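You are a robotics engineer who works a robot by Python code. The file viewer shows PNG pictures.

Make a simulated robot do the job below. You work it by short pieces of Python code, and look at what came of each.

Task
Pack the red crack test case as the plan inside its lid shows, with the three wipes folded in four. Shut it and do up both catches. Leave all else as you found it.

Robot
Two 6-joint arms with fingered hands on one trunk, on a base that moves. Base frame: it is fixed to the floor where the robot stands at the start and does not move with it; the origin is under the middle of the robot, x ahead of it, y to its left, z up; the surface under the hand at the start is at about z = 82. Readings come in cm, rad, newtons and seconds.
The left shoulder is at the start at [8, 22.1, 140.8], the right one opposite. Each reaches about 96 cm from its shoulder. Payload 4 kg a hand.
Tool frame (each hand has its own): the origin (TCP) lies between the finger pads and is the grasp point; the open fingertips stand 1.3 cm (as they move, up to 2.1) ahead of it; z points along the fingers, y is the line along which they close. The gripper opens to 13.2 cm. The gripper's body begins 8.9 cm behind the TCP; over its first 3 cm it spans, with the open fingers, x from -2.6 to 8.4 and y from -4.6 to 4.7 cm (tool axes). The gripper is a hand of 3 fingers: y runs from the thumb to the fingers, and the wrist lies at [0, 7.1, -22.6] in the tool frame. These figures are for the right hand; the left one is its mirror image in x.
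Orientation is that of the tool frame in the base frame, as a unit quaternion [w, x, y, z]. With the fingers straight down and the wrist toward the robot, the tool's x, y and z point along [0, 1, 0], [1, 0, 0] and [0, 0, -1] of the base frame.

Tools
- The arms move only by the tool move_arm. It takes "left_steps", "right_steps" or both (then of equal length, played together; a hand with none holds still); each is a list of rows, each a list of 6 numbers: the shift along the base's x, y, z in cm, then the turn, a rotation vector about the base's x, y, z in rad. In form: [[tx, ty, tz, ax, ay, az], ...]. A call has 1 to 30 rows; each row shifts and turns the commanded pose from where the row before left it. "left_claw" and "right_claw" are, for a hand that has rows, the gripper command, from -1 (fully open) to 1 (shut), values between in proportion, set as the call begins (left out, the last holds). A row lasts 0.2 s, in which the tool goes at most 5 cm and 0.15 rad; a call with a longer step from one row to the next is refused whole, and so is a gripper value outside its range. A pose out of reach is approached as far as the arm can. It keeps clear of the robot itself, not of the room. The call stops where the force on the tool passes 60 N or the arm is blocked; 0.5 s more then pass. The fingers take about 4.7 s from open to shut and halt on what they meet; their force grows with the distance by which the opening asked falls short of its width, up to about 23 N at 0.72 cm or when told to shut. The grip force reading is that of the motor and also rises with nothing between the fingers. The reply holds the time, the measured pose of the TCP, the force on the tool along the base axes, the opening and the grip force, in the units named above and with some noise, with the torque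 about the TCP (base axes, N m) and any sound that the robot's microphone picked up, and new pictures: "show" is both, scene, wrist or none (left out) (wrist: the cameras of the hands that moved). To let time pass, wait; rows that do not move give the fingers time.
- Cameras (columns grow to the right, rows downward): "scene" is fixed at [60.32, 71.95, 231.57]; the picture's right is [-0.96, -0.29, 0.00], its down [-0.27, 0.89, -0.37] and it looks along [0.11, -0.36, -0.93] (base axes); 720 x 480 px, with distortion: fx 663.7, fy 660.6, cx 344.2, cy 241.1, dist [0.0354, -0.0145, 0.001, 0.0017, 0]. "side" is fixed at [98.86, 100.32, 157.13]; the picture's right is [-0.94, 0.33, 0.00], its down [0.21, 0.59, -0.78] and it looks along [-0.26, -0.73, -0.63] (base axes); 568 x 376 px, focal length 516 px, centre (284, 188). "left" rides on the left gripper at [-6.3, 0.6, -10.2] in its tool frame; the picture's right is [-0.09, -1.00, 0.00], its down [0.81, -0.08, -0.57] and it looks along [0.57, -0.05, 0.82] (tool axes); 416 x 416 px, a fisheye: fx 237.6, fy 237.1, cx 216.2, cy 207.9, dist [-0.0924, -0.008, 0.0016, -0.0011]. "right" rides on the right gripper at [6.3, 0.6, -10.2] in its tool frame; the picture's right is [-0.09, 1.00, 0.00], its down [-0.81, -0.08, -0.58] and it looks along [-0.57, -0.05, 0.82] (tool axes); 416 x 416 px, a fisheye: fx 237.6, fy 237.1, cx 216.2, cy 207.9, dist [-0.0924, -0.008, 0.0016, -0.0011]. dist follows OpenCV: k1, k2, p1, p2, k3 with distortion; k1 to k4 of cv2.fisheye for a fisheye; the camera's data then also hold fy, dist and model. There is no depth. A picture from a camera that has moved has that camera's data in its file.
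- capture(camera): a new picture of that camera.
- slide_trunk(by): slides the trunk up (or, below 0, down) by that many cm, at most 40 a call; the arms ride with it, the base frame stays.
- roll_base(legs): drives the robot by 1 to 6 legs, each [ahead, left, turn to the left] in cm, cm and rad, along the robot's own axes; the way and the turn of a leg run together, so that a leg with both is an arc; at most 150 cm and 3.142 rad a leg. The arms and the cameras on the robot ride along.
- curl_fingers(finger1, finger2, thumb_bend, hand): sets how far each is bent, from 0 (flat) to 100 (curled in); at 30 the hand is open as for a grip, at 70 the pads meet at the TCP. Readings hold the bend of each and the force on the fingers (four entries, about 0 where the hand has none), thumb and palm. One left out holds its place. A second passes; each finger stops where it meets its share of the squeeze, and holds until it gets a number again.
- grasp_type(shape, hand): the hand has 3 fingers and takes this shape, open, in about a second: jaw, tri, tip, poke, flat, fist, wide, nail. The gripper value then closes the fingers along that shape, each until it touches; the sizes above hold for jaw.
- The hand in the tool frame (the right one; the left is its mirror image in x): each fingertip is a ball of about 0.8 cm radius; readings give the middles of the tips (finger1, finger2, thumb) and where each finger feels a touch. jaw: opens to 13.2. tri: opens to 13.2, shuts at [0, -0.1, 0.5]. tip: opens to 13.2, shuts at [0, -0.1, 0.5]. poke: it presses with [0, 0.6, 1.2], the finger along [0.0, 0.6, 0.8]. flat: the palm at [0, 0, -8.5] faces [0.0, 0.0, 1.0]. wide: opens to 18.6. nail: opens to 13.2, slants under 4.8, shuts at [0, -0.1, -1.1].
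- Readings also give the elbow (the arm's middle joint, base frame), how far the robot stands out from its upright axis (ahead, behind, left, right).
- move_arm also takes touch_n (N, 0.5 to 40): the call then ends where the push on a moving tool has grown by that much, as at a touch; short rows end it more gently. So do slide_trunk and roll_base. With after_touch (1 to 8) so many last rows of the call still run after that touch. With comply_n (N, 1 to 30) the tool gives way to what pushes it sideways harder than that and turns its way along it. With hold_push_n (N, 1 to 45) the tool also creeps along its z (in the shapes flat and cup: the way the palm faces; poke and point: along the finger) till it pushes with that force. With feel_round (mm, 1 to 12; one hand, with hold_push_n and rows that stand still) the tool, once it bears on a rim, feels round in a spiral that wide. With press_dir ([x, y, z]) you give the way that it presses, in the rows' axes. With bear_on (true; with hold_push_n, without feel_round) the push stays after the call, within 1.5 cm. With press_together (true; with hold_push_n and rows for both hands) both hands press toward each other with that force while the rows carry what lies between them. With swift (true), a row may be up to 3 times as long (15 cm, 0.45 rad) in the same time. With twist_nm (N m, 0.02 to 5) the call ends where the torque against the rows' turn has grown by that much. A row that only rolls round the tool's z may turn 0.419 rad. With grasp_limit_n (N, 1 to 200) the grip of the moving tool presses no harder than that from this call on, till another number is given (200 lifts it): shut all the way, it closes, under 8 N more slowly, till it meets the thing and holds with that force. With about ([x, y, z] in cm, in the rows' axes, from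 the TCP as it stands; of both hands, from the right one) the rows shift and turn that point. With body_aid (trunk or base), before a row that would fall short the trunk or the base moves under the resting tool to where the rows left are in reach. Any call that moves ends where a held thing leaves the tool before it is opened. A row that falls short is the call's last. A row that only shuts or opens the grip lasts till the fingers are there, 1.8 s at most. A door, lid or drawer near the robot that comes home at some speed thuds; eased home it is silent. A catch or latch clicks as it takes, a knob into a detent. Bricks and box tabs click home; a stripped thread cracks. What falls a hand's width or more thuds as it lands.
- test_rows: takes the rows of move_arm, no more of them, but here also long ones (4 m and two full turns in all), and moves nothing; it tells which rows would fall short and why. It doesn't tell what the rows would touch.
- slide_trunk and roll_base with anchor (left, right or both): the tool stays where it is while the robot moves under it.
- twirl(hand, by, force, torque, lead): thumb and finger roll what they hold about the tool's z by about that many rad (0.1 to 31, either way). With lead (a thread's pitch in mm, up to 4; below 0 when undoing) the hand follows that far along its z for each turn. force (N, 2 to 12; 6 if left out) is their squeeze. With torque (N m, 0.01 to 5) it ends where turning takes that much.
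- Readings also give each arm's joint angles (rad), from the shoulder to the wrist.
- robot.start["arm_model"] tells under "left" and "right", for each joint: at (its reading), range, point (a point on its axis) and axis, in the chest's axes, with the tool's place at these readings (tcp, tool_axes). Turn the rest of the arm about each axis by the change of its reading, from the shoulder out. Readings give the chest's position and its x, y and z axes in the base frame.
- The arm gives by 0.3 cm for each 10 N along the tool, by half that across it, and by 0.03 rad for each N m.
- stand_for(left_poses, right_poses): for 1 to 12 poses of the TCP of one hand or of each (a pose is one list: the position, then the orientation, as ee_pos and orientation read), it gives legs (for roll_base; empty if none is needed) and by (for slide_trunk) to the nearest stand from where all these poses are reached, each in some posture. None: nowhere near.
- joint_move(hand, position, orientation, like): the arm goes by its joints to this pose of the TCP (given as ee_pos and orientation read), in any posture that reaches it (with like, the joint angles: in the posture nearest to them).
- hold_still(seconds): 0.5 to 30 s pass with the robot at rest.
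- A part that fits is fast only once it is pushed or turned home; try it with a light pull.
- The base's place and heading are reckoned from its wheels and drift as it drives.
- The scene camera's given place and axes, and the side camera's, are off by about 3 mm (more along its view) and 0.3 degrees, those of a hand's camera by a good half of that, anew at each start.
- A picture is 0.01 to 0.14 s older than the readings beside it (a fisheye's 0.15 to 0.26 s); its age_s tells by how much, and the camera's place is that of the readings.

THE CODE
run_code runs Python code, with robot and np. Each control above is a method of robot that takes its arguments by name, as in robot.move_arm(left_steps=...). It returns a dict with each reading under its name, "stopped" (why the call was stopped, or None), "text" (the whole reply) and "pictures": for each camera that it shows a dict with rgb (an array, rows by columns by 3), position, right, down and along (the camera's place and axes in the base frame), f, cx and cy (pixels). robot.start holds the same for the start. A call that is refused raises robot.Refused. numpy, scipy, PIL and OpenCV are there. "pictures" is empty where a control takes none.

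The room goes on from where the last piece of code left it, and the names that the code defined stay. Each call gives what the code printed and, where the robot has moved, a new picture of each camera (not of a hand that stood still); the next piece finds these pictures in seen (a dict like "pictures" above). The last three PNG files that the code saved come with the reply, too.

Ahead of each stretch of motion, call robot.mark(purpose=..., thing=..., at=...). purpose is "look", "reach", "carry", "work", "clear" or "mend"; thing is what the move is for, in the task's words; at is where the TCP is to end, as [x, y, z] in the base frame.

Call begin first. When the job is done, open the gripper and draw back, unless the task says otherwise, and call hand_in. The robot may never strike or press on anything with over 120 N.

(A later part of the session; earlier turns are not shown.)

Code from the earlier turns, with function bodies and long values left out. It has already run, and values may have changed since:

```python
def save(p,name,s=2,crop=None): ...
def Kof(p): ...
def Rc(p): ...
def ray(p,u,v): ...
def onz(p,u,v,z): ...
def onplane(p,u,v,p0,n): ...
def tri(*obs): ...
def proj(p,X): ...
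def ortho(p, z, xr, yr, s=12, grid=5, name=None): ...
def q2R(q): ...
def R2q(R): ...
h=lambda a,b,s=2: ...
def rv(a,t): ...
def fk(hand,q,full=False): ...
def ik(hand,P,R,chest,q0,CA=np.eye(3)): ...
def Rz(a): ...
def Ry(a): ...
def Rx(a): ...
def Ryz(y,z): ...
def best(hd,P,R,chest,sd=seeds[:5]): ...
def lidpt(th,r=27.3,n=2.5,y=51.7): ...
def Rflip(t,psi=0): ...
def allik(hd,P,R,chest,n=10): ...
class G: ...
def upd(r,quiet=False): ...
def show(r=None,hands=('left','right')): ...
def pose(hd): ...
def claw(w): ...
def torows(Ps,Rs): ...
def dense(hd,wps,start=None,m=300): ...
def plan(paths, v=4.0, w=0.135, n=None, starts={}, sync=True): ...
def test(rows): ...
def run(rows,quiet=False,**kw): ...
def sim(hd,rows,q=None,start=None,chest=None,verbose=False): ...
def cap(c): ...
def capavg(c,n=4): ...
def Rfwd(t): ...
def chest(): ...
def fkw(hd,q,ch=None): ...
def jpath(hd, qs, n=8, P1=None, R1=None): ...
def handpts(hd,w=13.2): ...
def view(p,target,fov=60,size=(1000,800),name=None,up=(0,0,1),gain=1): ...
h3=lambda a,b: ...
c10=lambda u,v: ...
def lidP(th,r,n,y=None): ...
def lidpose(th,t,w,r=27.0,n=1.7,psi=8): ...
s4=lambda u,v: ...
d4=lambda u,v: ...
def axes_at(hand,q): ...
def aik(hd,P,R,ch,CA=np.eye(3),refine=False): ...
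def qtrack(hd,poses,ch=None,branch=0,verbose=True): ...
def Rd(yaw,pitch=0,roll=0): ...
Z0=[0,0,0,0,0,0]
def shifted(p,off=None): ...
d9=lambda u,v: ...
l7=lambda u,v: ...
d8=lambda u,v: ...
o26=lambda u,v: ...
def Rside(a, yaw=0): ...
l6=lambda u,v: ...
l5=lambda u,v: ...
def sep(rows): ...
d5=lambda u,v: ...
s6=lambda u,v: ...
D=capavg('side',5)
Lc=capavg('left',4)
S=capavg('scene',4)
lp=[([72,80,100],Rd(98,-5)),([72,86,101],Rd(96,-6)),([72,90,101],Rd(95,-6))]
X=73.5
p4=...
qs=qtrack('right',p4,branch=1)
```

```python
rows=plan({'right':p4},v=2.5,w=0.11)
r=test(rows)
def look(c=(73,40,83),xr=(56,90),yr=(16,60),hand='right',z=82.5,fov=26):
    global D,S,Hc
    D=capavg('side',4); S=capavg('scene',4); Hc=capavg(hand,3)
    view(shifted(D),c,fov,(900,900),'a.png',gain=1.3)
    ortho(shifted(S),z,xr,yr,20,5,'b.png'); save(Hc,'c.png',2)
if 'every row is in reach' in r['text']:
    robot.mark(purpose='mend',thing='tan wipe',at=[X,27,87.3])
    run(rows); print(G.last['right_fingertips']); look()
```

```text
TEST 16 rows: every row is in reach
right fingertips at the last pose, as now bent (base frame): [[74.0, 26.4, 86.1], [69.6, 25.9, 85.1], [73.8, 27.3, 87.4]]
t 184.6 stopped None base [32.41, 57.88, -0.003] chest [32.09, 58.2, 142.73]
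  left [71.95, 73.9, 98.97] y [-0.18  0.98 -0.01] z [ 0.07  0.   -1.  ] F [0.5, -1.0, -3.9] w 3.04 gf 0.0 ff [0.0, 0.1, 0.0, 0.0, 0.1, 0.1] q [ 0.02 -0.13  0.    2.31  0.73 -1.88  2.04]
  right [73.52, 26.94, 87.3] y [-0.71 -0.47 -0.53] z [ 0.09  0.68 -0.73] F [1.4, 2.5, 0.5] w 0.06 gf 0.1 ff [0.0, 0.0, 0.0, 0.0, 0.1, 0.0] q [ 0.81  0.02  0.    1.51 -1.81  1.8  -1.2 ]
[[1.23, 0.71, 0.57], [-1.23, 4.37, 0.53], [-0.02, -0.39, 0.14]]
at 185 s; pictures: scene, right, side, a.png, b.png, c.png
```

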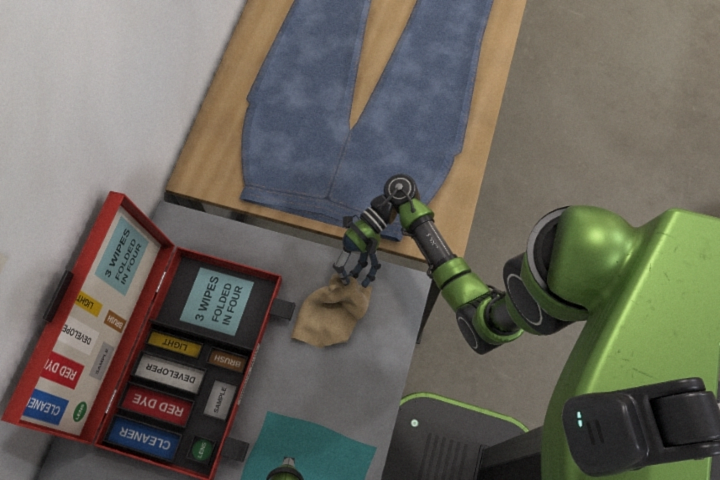

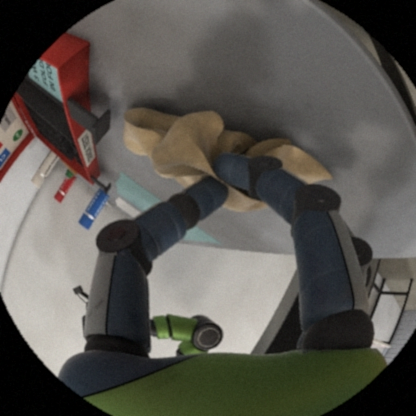

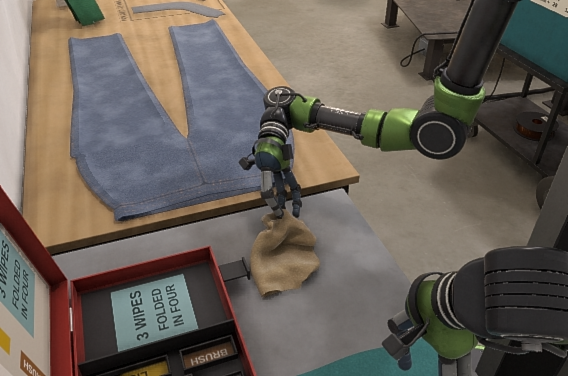

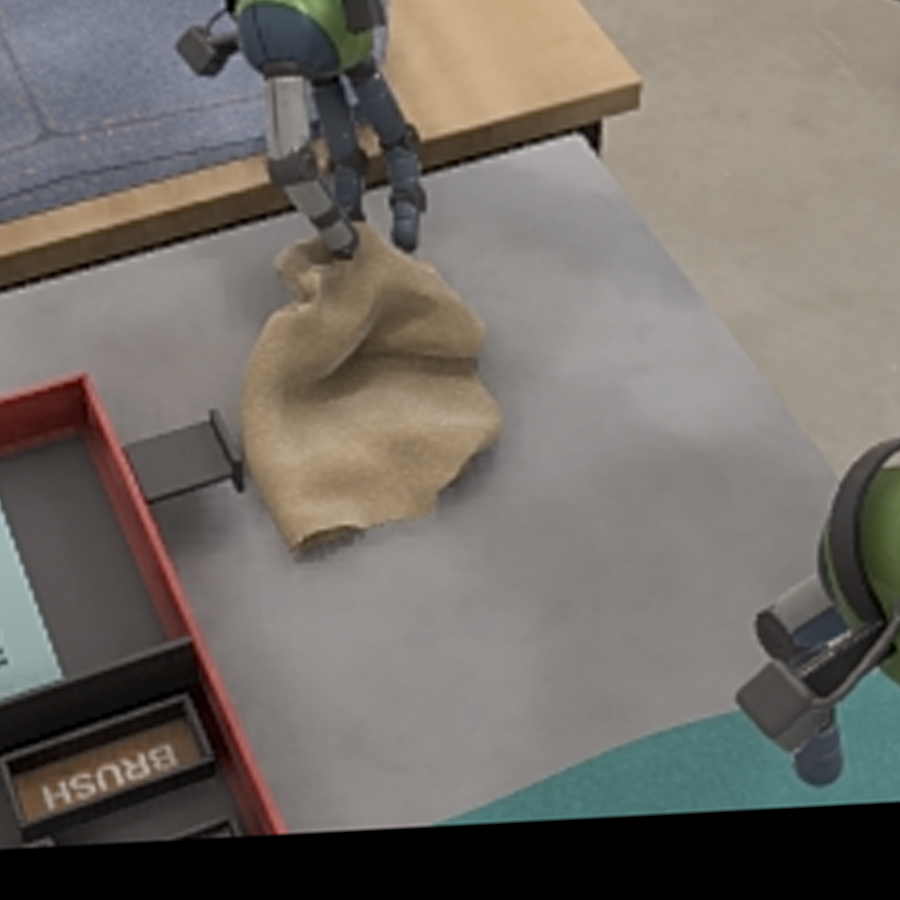

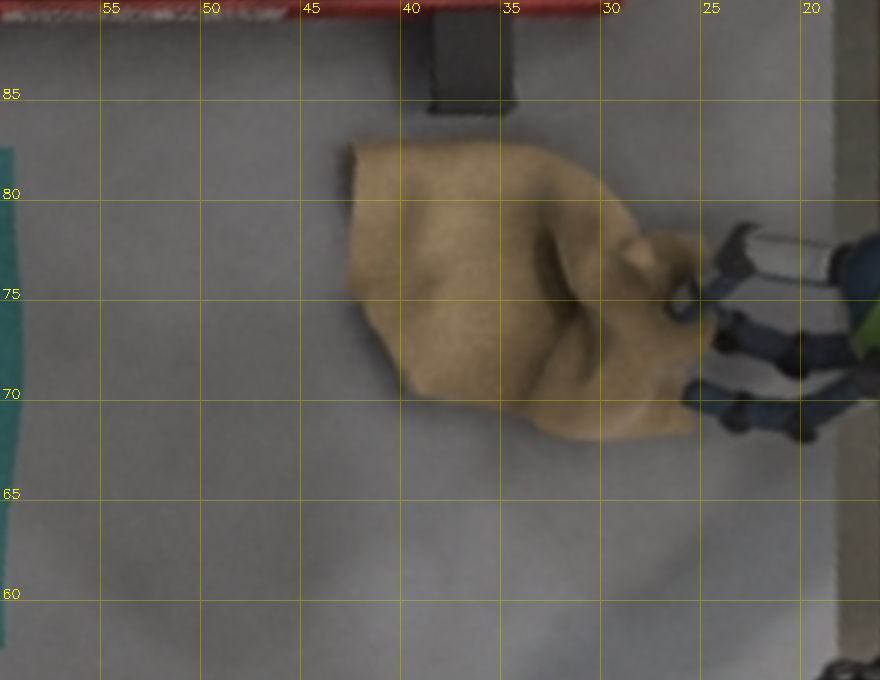

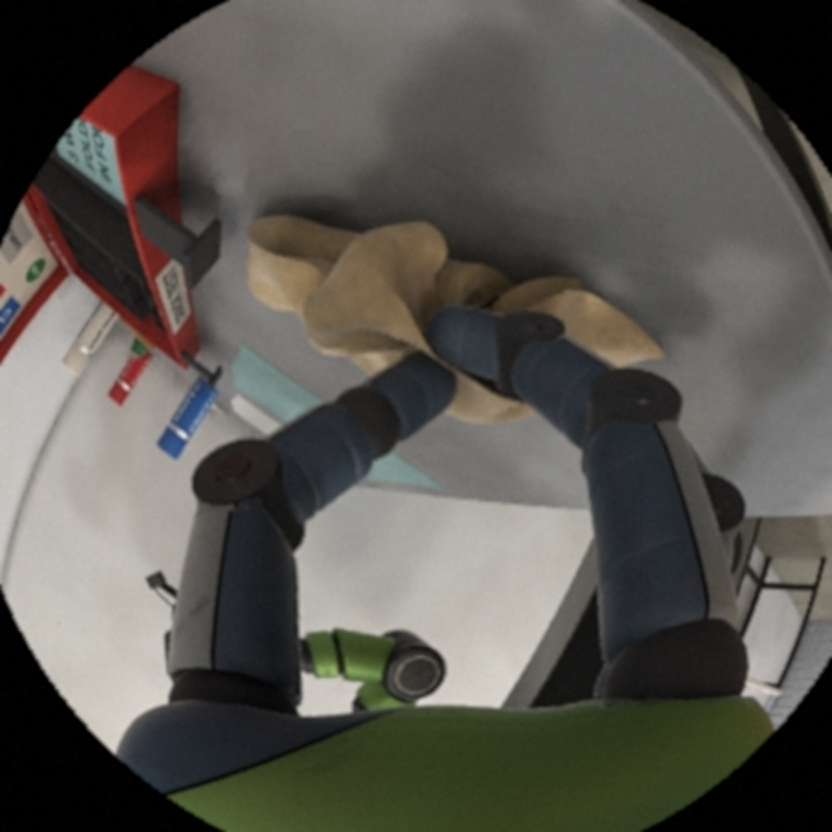

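```python
lp=[([72,62,96],Rd(100,-4)),([72,50,91],Rd(100,-4,-10))]
qtrack('left',lp)
rows=plan({'left':lp},v=3.5)
r=test(rows)
if 'every row is in reach' in r['text']:
    robot.mark(purpose='reach',thing='tan wipe',at=[72,50,91])
    run(rows)
    Lc=capavg('left',6); save(Lc,'c.png',2)
    ortho(Lc,82.5,(60,88),(20,52),28,5,'b.png')
    D=capavg('side',4); view(shifted(D),[75,36,83],18,(900,900),'a.png',gain=1.3)
```

```text
[72 62 96] [-0.36 -0.1   0.    2.18  0.57 -1.61  2.24] marg 0.38 (j3)
    [72 50 91] [-0.58 -0.06  0.    1.93  0.61 -1.23  2.31] marg 0.63 (j3)
TEST 9 rows: every row is in reach
left fingertips at the last pose, as now bent (base frame): [[72.9, 52.4, 90.1], [70.5, 52.0, 90.0], [72.5, 47.7, 91.1]]
t 187.7 stopped None base [32.41, 57.88, -0.003] chest [32.1, 58.14, 142.73]
  left [72.03, 50.08, 91.03] y [-0.17  0.97 -0.18] z [ 0.07 -0.17 -0.98] F [-0.3, -1.4, -2.8] w 3.04 gf 0.0 ff [0.0, 0.0, 0.0, 0.1, 0.0, 0.1] q [-0.59 -0.07  0.    1.95  0.61 -1.23  2.31]
  right [73.52, 26.89, 87.3] y [-0.71 -0.47 -0.52] z [ 0.08  0.68 -0.73] F [1.2, 2.7, -0.1] w 0.06 gf 0.1 ff [0.0, 0.0, 0.1, 0.0, 0.1, 0.0] q [ 0.81  0.02  0.    1.51 -1.81  1.8  -1.2 ]
at 188 s; pictures: scene, left, side, c.png, b.png, a.png
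```

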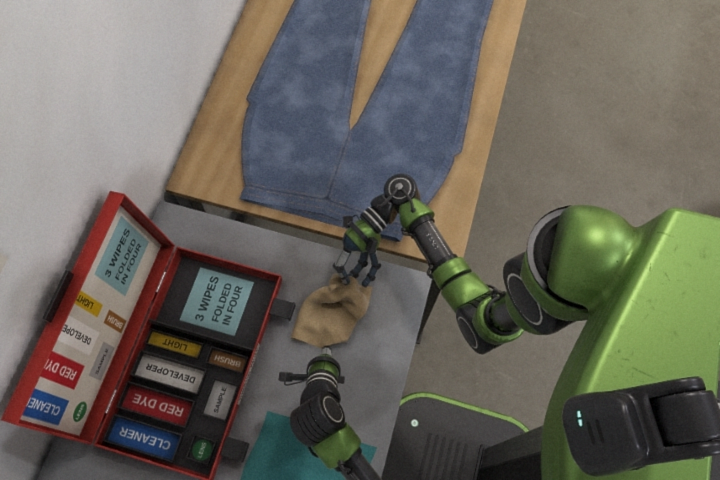

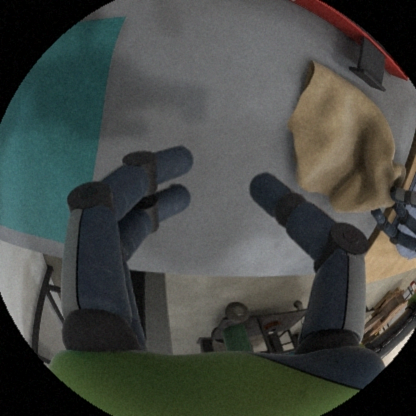

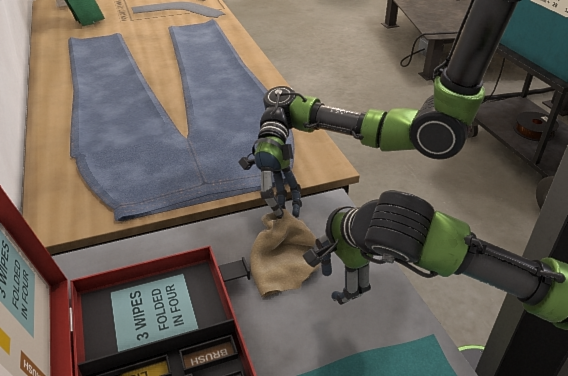

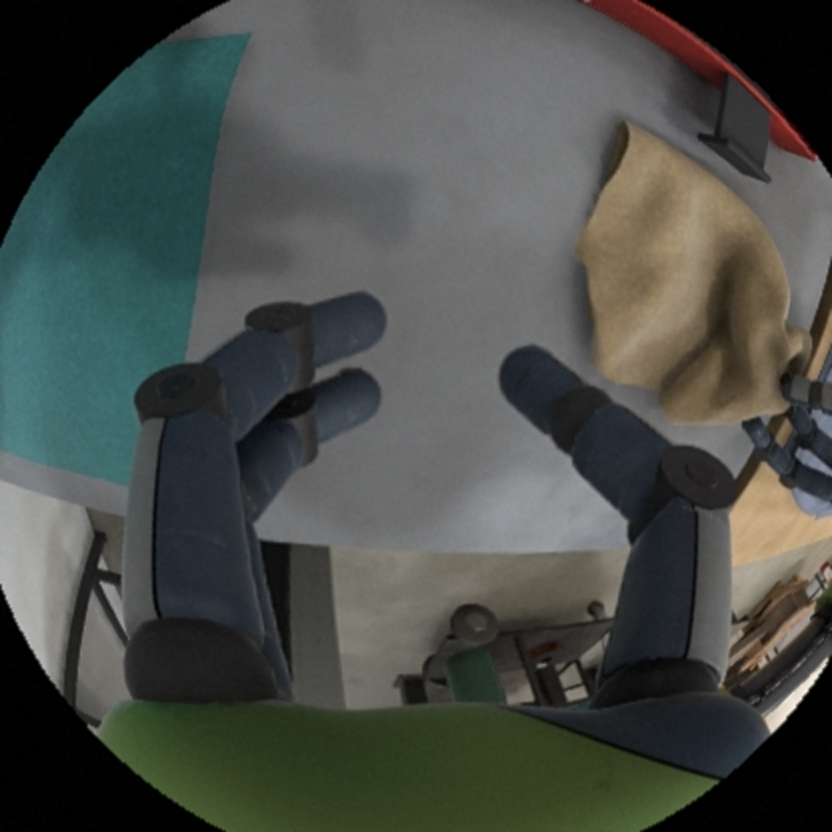

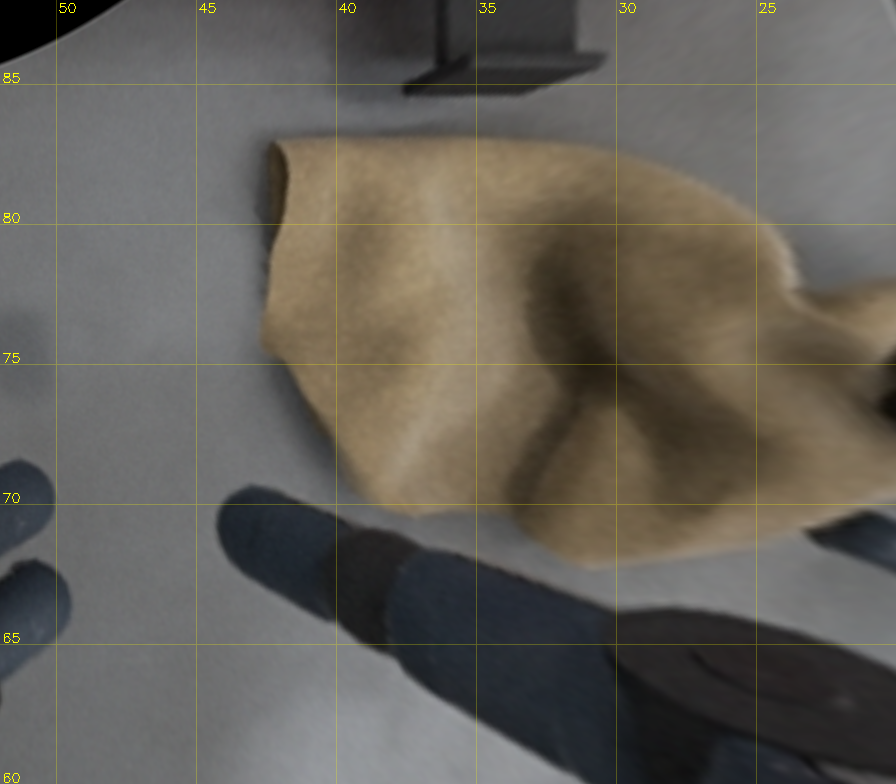

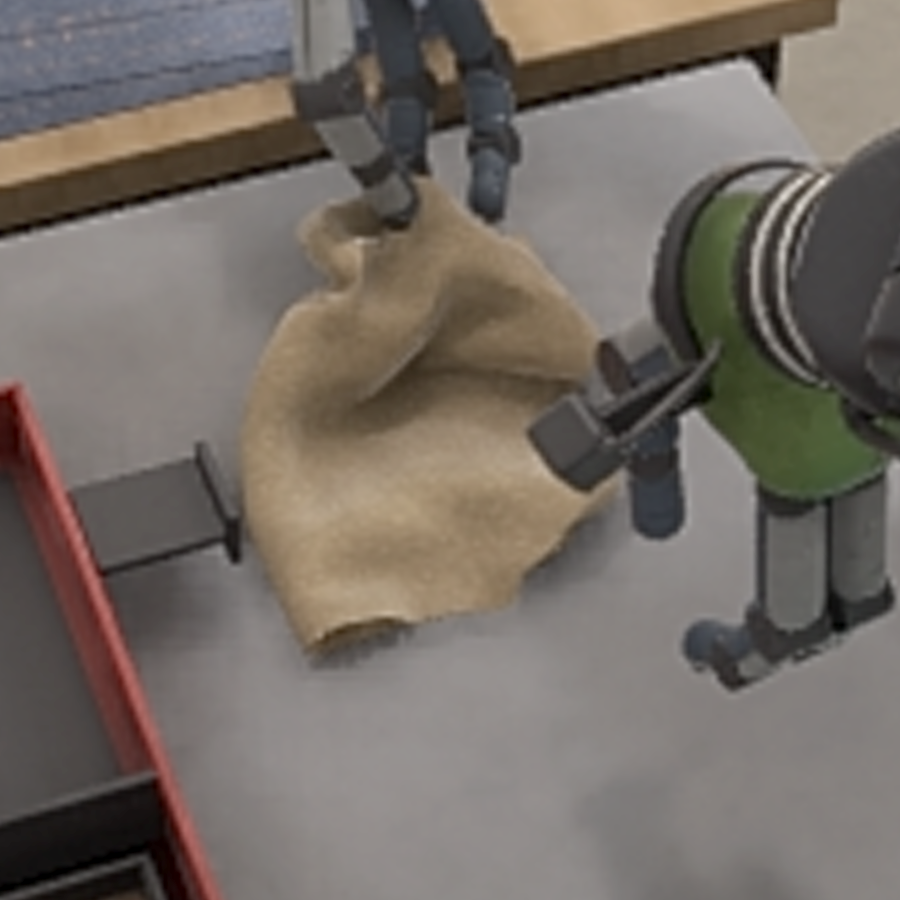

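```python
lp=[([76,42.5,87.5],Rd(90,0,-3)),([77.6,39.0,84.4],Rd(85,0,0))]
rp=[([73.5,26.6,86.4],Rd(-135,-5,36)),([73.5,26.3,85.6],Rd(-135,-4,30))]
qtrack('left',lp); qtrack('right',rp,branch=1)
rows=plan({'left':lp,'right':rp},v=2.5)
r=test(rows)
if 'every row is in reach' in r['text']:
    robot.mark(purpose='mend',thing='tan wipe',at=[75,44,83.5])
    run(rows,left_claw=claw(2.4))
    upd(robot.move_arm(left_steps=[Z0]*6,hold_push_n=3))
    upd(robot.move_arm(left_steps=[[-0.4,0.75,0,0,0,0]]*6,hold_push_n=3))
    look(hand='left',c=(74,37,83),fov=20)
```

```text
[76.  42.5 87.5] [-0.68  0.23  0.    1.52  0.59 -1.28  2.21] marg 0.73 (j5)
    [77.6 39.  84.4] [-0.72  0.37  0.    1.24  0.59 -1.22  2.11] marg 0.79 (j5)
    [73.5 26.6 86.4] [ 0.77 -0.01  0.    1.57 -1.9   1.75 -1.24] marg 0.26 (j5)
    [73.5 26.3 85.6] [ 0.74 -0.03  0.    1.62 -1.99  1.72 -1.26] marg 0.29 (j5)
TEST 7 rows: every row is in reach
left fingertips at the last pose, as now bent (base frame): [[79.0, 41.2, 83.9], [76.6, 41.4, 83.8], [77.4, 36.6, 84.0]]
right fingertips at the last pose, as now bent (base frame): [[73.9, 25.5, 84.4], [69.6, 24.8, 83.8], [73.7, 26.6, 85.6]]
t 190.1 stopped None base [32.41, 57.88, -0.003] chest [32.16, 58.08, 142.73]
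  left [77.58, 38.98, 84.3] y [ 0.08  1.   -0.  ] z [-0. -0. -1.] F [0.4, -0.7, -2.9] w 2.3 gf 0.0 ff [0.0, 0.0, 0.1, 0.1, 0.1, 0.0] q [-0.73  0.36  0.    1.26  0.58 -1.21  2.13]
  right [73.45, 26.3, 85.58] y [-0.71 -0.58 -0.4 ] z [ 0.07  0.5  -0.86] F [1.6, 1.9, -0.3] w 0.06 gf 0.1 ff [0.0, 0.0, 0.0, 0.0, 0.0, 0.0] q [ 0.75 -0.04  0.    1.64 -1.99  1.73 -1.26]
t 191.8 stopped None base [32.41, 57.88, -0.003] chest [32.05, 58.14, 142.74]
  left [77.66, 38.95, 83.53] y [0.08 1.   0.  ] z [ 0.  0. -1.] F [-0.1, -0.5, 5.3] w 2.35 gf 0.1 ff [0.0, 0.0, 0.0, 0.1, 0.0, 0.0] q [-0.73  0.37  0.    1.23  0.58 -1.19  2.11]
  right [73.45, 26.41, 85.58] y [-0.71 -0.58 -0.4 ] z [ 0.07  0.5  -0.86] F [1.8, 1.7, -0.1] w 0.06 gf 0.0 ff [0.0, 0.1, 0.1, 0.0, 0.1, 0.0] q [ 0.75 -0.04  0.    1.64 -1.99  1.73 -1.26]
t 193.7 stopped None base [32.41, 57.88, -0.003] chest [32.09, 58.1, 142.74]
  left [75.36, 43.31, 83.52] y [ 0.08  1.   -0.  ] z [ 0. -0. -1.] F [1.1, -4.2, 3.7] w 2.65 gf 0.9 ff [0.0, 0.0, 0.1, 0.1, 0.0, 0.0] q [-0.69  0.23  0.    1.43  0.59 -1.26  2.11]
  right [73.47, 26.43, 85.57] y [-0.71 -0.58 -0.4 ] z [ 0.07  0.5  -0.86] F [1.8, 3.4, -0.9] w 0.06 gf 0.1 ff [0.0, 0.0, 0.0, 0.0, 0.0, 0.0] q [ 0.75 -0.04  0.    1.64 -1.99  1.73 -1.26]
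at 195 s; pictures: scene, right, left, side, a.png, b.png, c.png
```

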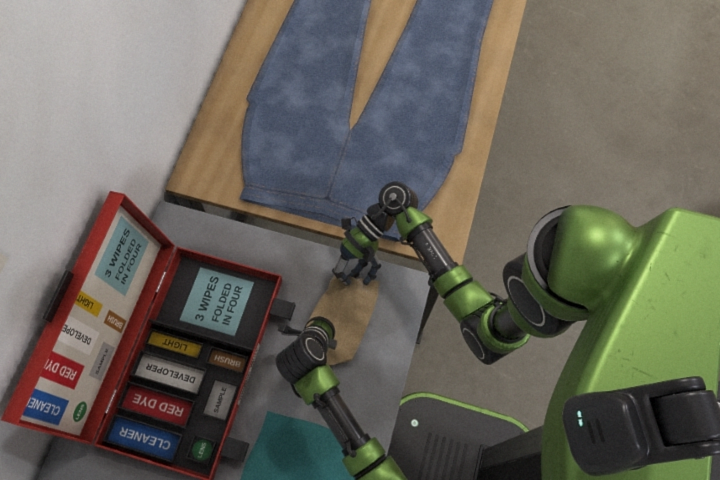

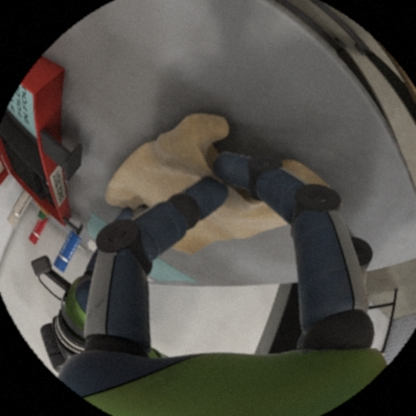

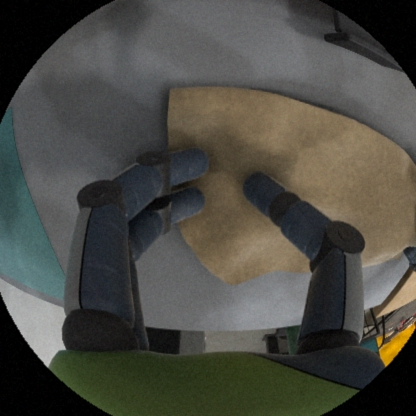

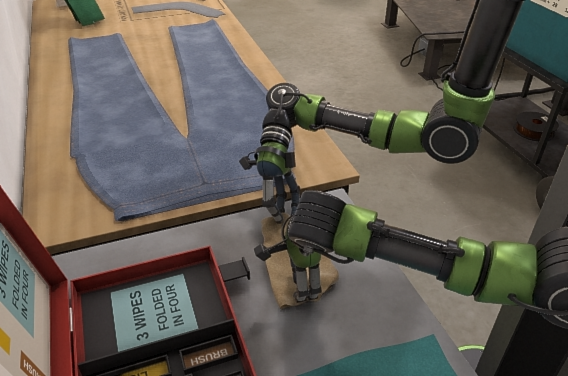

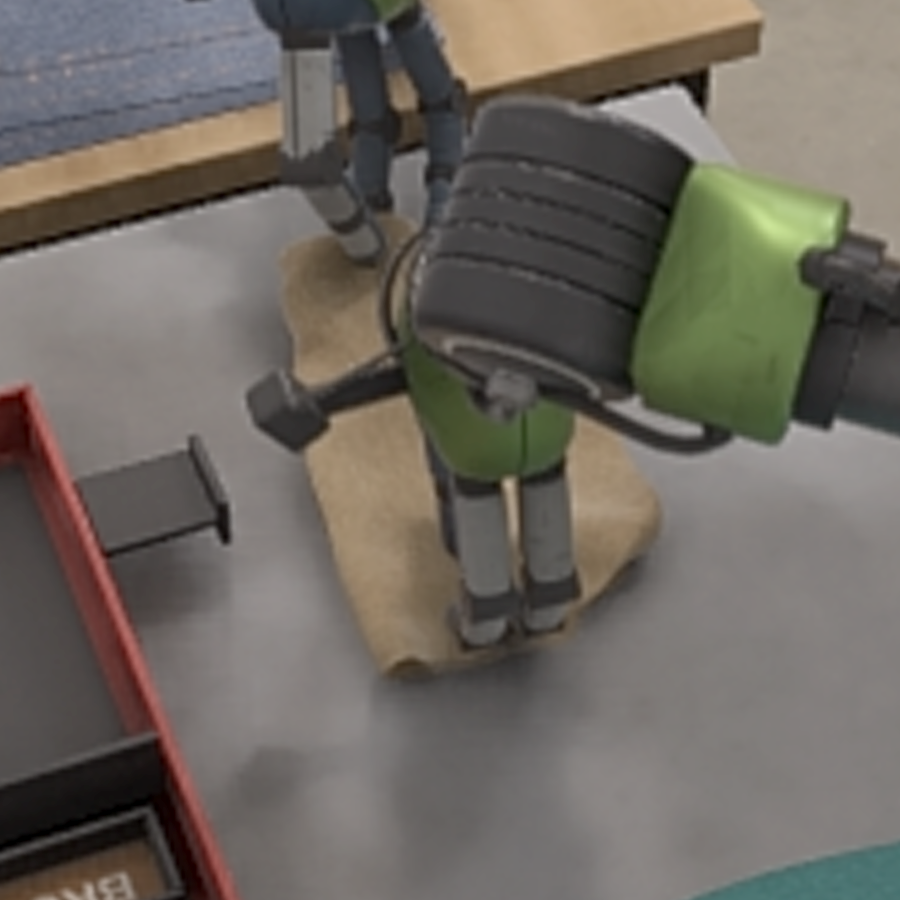

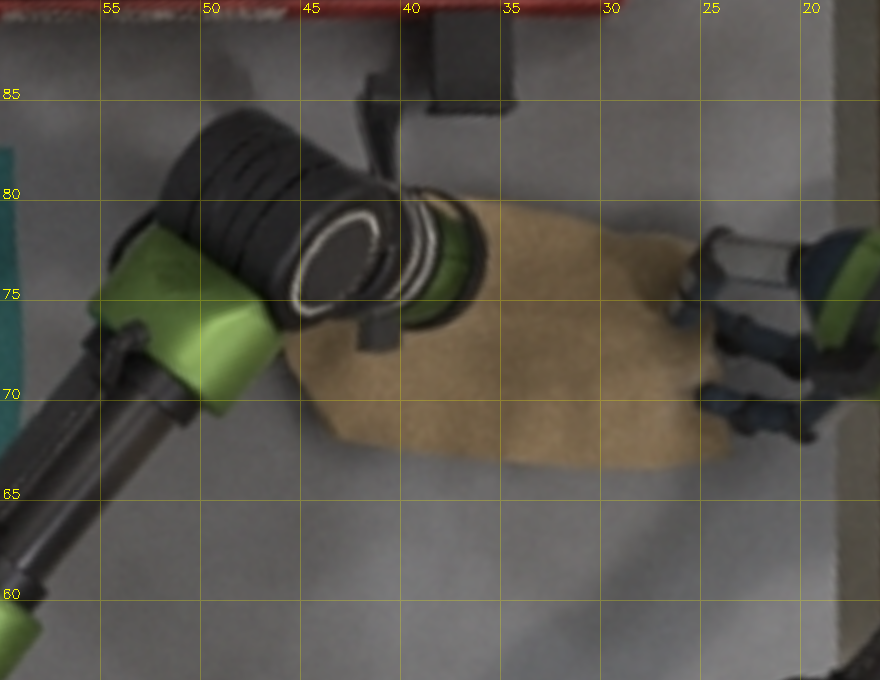

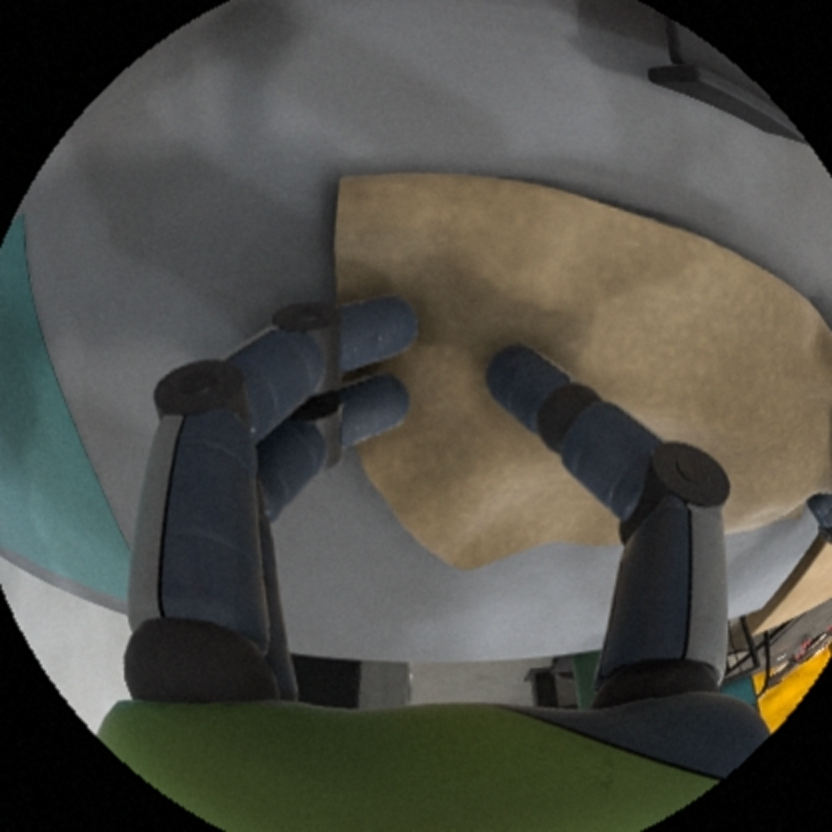

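```python
rp=[([73,22.5,86.3],Rd(-135,-4,30)),([71,14,92],Rd(-135,-5,28)),([68,8,97],Rd(-135,-6,26))]
qtrack('right',rp,branch=1)
rows=plan({'right':rp},v=3.0)
r=test(rows)
if 'every row is in reach' in r['text']:
    robot.mark(purpose='clear',thing='tan wipe',at=[68,8,97])
    upd(robot.move_arm(right_steps=[Z0],right_claw=claw(2.5)),True)
    run(rows)
    look(hand='right',c=(74,33,83),fov=20)
    Lc=capavg('left',4); ortho(Lc,82.4,(60,88),(18,52),26,5,'a.png')
```

```text
[73.  22.5 86.3] [ 0.82  0.03  0.    1.58 -2.    1.8  -1.28] marg 0.21 (j5)
    [71 14 92] [ 0.98  0.16  0.    1.6  -1.97  1.98 -1.24] marg 0.02 (j5)
    [68  8 97] [ 1.1   0.26  0.    1.62 -1.93  2.12 -1.2 ] marg -0.11 (j5)
TEST 9 rows: right hand would fall short: row 7, 8, 9 (row 7: joint 5 at its end (1 is at the shoulder); short by 2.8 cm and 0.017 rad; the last pose is in reach with the trunk moved by 10.0 cm; with body_aid the robot looks for a place from which the rows are in reach)
right fingertips at the last pose, as now bent (base frame): [[68.4, 7.0, 95.9], [64.1, 6.3, 95.2], [68.2, 8.2, 97.0]]
at 195 s; pictures: scene, side
```

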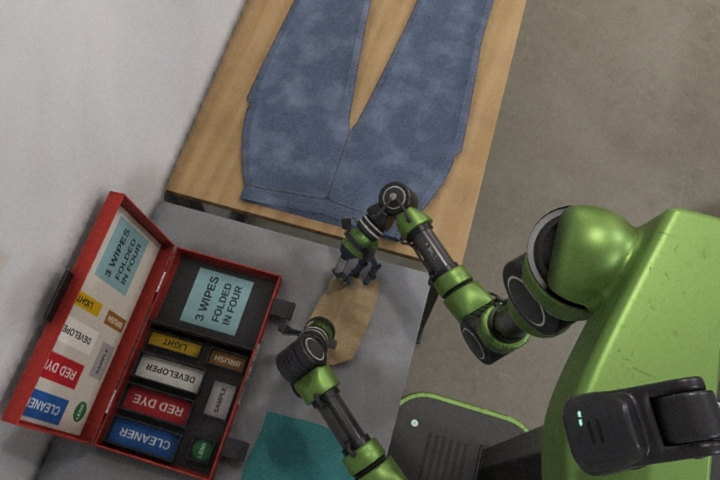

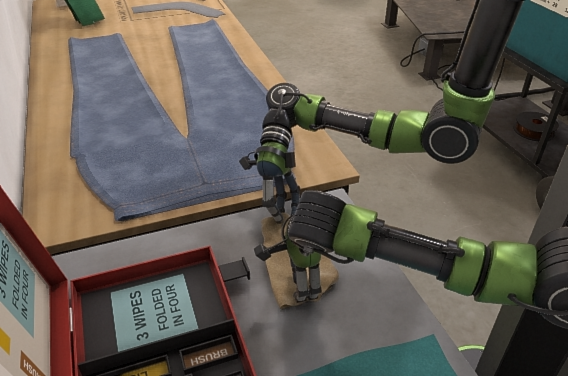

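```python
rp=[([73,22.5,86.3],Rd(-137,-4,29)),([71,14,92],Rd(-150,-8,20)),([69,8,96],Rd(-160,-12,12))]
qs=qtrack('right',rp,branch=1)
qtrack('left',[([75,43,86],Rd(86,0,0)),([74.7,36,90],Rd(86,0,10)),([74,27.5,85],Rd(86,0,25))])
rows=plan({'right':rp},v=3.0)
r=test(rows)
if 'every row is in reach' in r['text']:
    robot.mark(purpose='clear',thing='tan wipe',at=[69,8,96])
    upd(robot.move_arm(right_steps=[Z0],right_claw=claw(2.5)),True)
    run(rows)
    look(hand='right',c=(74,33,83),fov=20)
    Lc=capavg('left',4); ortho(Lc,82.4,(60,88),(18,52),26,5,'a.png')
```

```text
[73.  22.5 86.3] [ 0.81  0.02  0.    1.6  -2.01  1.77 -1.26] marg 0.24 (j5)
    [71 14 92] [ 0.97  0.04  0.    1.8  -2.1   1.78 -1.11] marg 0.23 (j5)
    [69  8 96] [ 1.08  0.06  0.    1.91 -2.15  1.75 -1.05] marg 0.25 (j5)
    [75 43 86] [-0.69  0.23  0.    1.49  0.57 -1.31  2.16] marg 0.70 (j5)
    [74.7 36.  90. ] [-0.85  0.46  0.    1.3   0.38 -1.39  2.36] marg 0.62 (j5)
    [74.  27.5 85. ] OUT OF REACH
TEST 9 rows: every row is in reach
right fingertips at the last pose, as now bent (base frame): [[68.9, 6.7, 95.1], [64.7, 7.9, 94.5], [69.3, 8.1, 96.0]]
t 198.8 stopped None base [32.41, 57.88, -0.003] chest [32.07, 58.06, 142.74]
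  left [75.32, 43.42, 83.47] y [ 0.08  1.   -0.  ] z [ 0. -0. -1.] F [0.8, -2.6, 2.6] w 2.09 gf 0.6 ff [0.0, 0.0, 0.0, 0.0, 0.0, 0.0] q [-0.69  0.22  0.    1.43  0.59 -1.26  2.11]
  right [69.01, 7.92, 96.02] y [-0.92 -0.3  -0.26] z [ 0.21  0.2  -0.96] F [1.0, 1.3, -0.4] w 2.55 gf 0.1 ff [0.0, 0.0, 0.1, 0.1, 0.0, 0.1] q [ 1.09  0.07  0.    1.92 -2.14  1.77 -1.05]
at 199 s; pictures: scene, right, side, b.png, c.png, a.png
```

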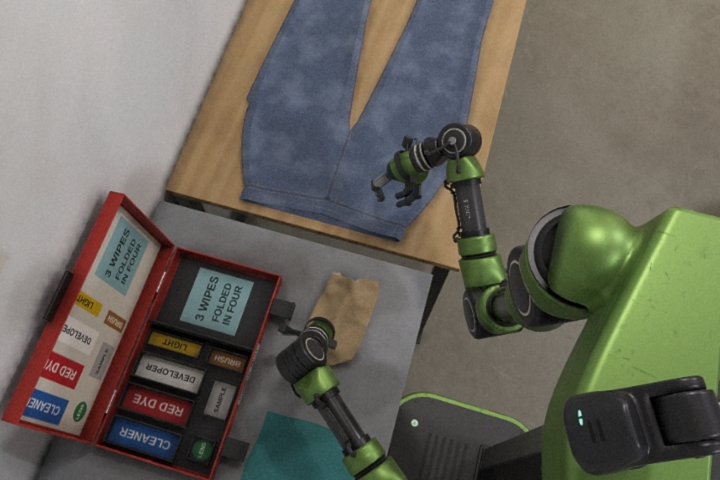

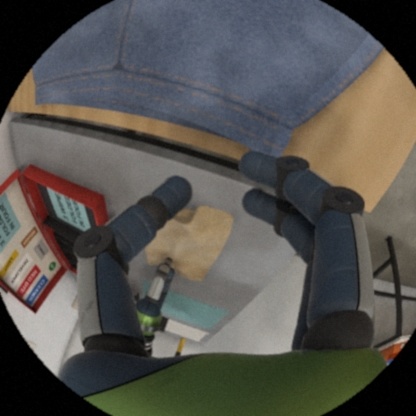

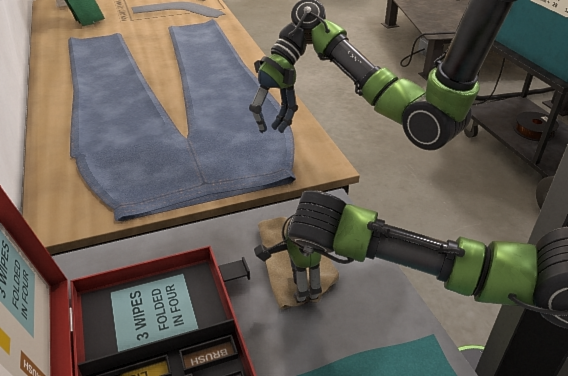

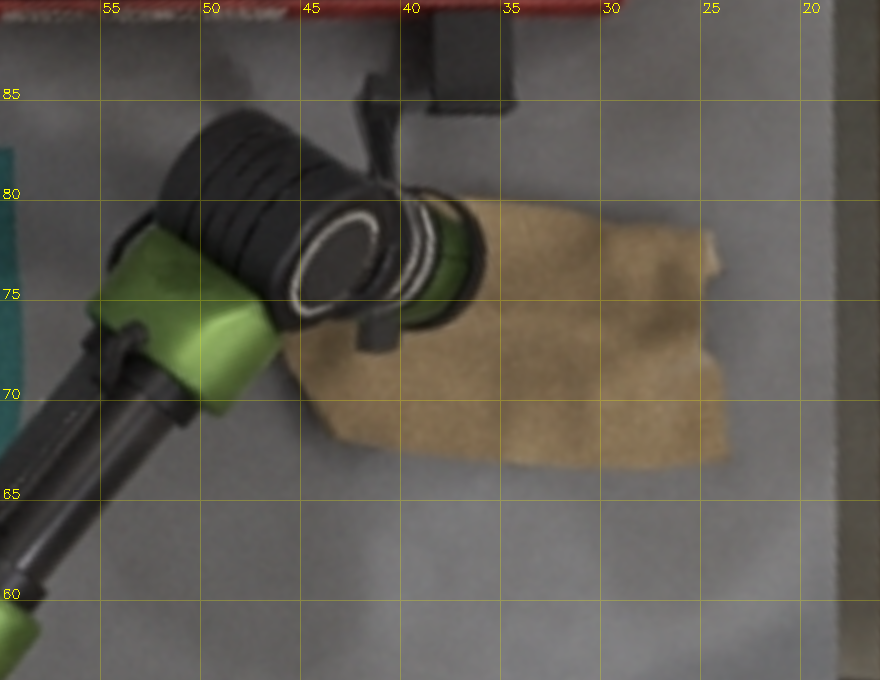

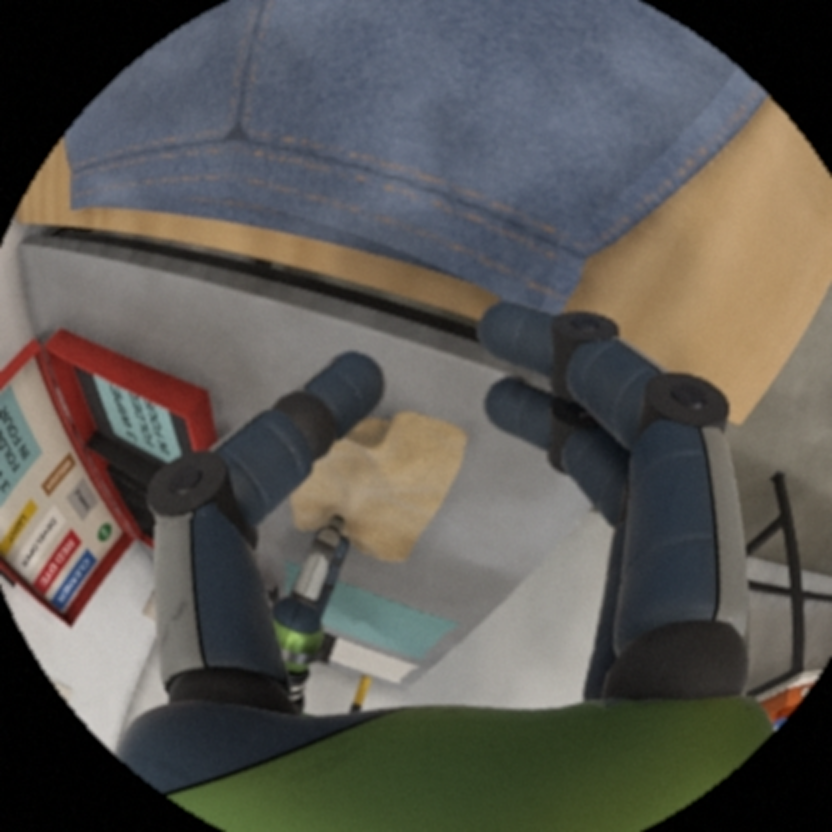

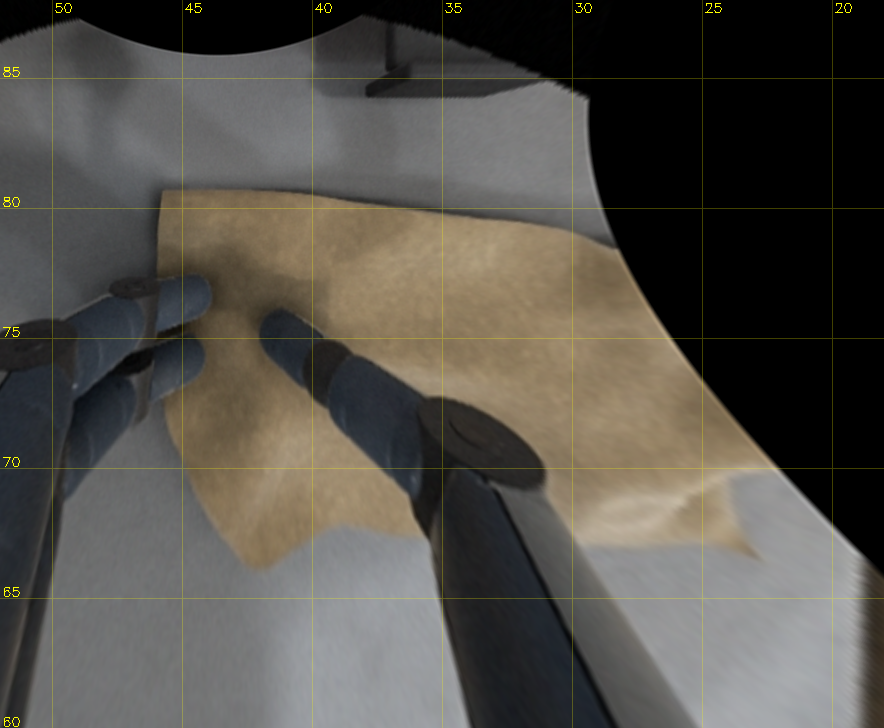

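```python
qtrack('left',[([75,51.5,85.5],Rd(86,0,0)),([74.5,44,90],Rd(86,0,10)),([74,35.5,85],Rd(86,0,25))])
robot.mark(purpose='work',thing='tan wipe',at=[74.5,51.5,85])
upd(robot.move_arm(left_steps=[Z0]*3,hold_push_n=5,left_claw=1)); print(G.last['left_fingertips'])
rows=plan({'left':[([75.1,45.5,84.6],Rd(86,0,0)),([74.5,51.5,85],Rd(86,0,0))]},v=2.0)
run(rows); print(G.last['left_fingertips'])
look(hand='left',c=(74,44,83),fov=20,yr=(24,64))
Rc_=capavg('right',4); view(Rc_,[74,45,84],40,(900,700),'a.png',gain=1.2)
```

```text
[75.  51.5 85.5] [-0.54  0.1   0.    1.64  0.62 -1.42  2.05] marg 0.59 (j5)
    [74.5 44.  90. ] [-0.75  0.29  0.    1.55  0.41 -1.5   2.3 ] marg 0.50 (j5)
    [74.  35.5 85. ] [-0.94  0.63  0.    0.86  0.2  -1.31  2.42] marg 0.59 (j6)
t 200.3 stopped None base [32.41, 57.88, -0.003] chest [32.03, 58.12, 142.73]
  left [75.31, 43.46, 83.22] y [ 0.08  1.   -0.  ] z [-0. -0. -1.] F [-0.3, 0.7, 6.5] w 0.97 gf 23.0 ff [0.0, 0.1, 0.0, 0.1, 0.0, 0.0] q [-0.69  0.23  0.    1.42  0.59 -1.25  2.1 ]
  right [69.04, 7.95, 95.99] y [-0.92 -0.3  -0.26] z [ 0.21  0.2  -0.96] F [1.3, 1.1, -0.8] w 2.55 gf 0.0 ff [0.2, 0.1, 0.0, 0.0, 0.0, 0.0] q [ 1.09  0.07  0.    1.92 -2.14  1.77 -1.05]
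[[-1.22, 0.56, 0.16], [1.22, 0.72, 0.11], [0.04, -0.56, -0.04]]
t 202.1 stopped None base [32.41, 57.88, -0.003] chest [32.11, 58.1, 142.73]
  left [74.36, 51.54, 84.66] y [0.07 1.   0.  ] z [-0.  0. -1.] F [0.6, -1.5, -3.5] w 0.92 gf 23.3 ff [0.0, 0.1, 0.0, 0.0, 0.1, 0.1] q [-0.56  0.08  0.    1.65  0.62 -1.4   2.05]
  right [69.04, 7.94, 96.0] y [-0.92 -0.3  -0.26] z [ 0.21  0.2  -0.96] F [1.1, 1.1, -0.7] w 2.55 gf 0.2 ff [0.0, 0.1, 0.0, 0.0, 0.0, 0.1] q [ 1.09  0.07  0.    1.92 -2.14  1.77 -1.05]
[[-1.22, 0.56, 0.16], [1.24, 0.63, 0.32], [0.04, -0.56, -0.04]]
at 202 s; pictures: scene, left, side, b.png, c.png, a.png
```

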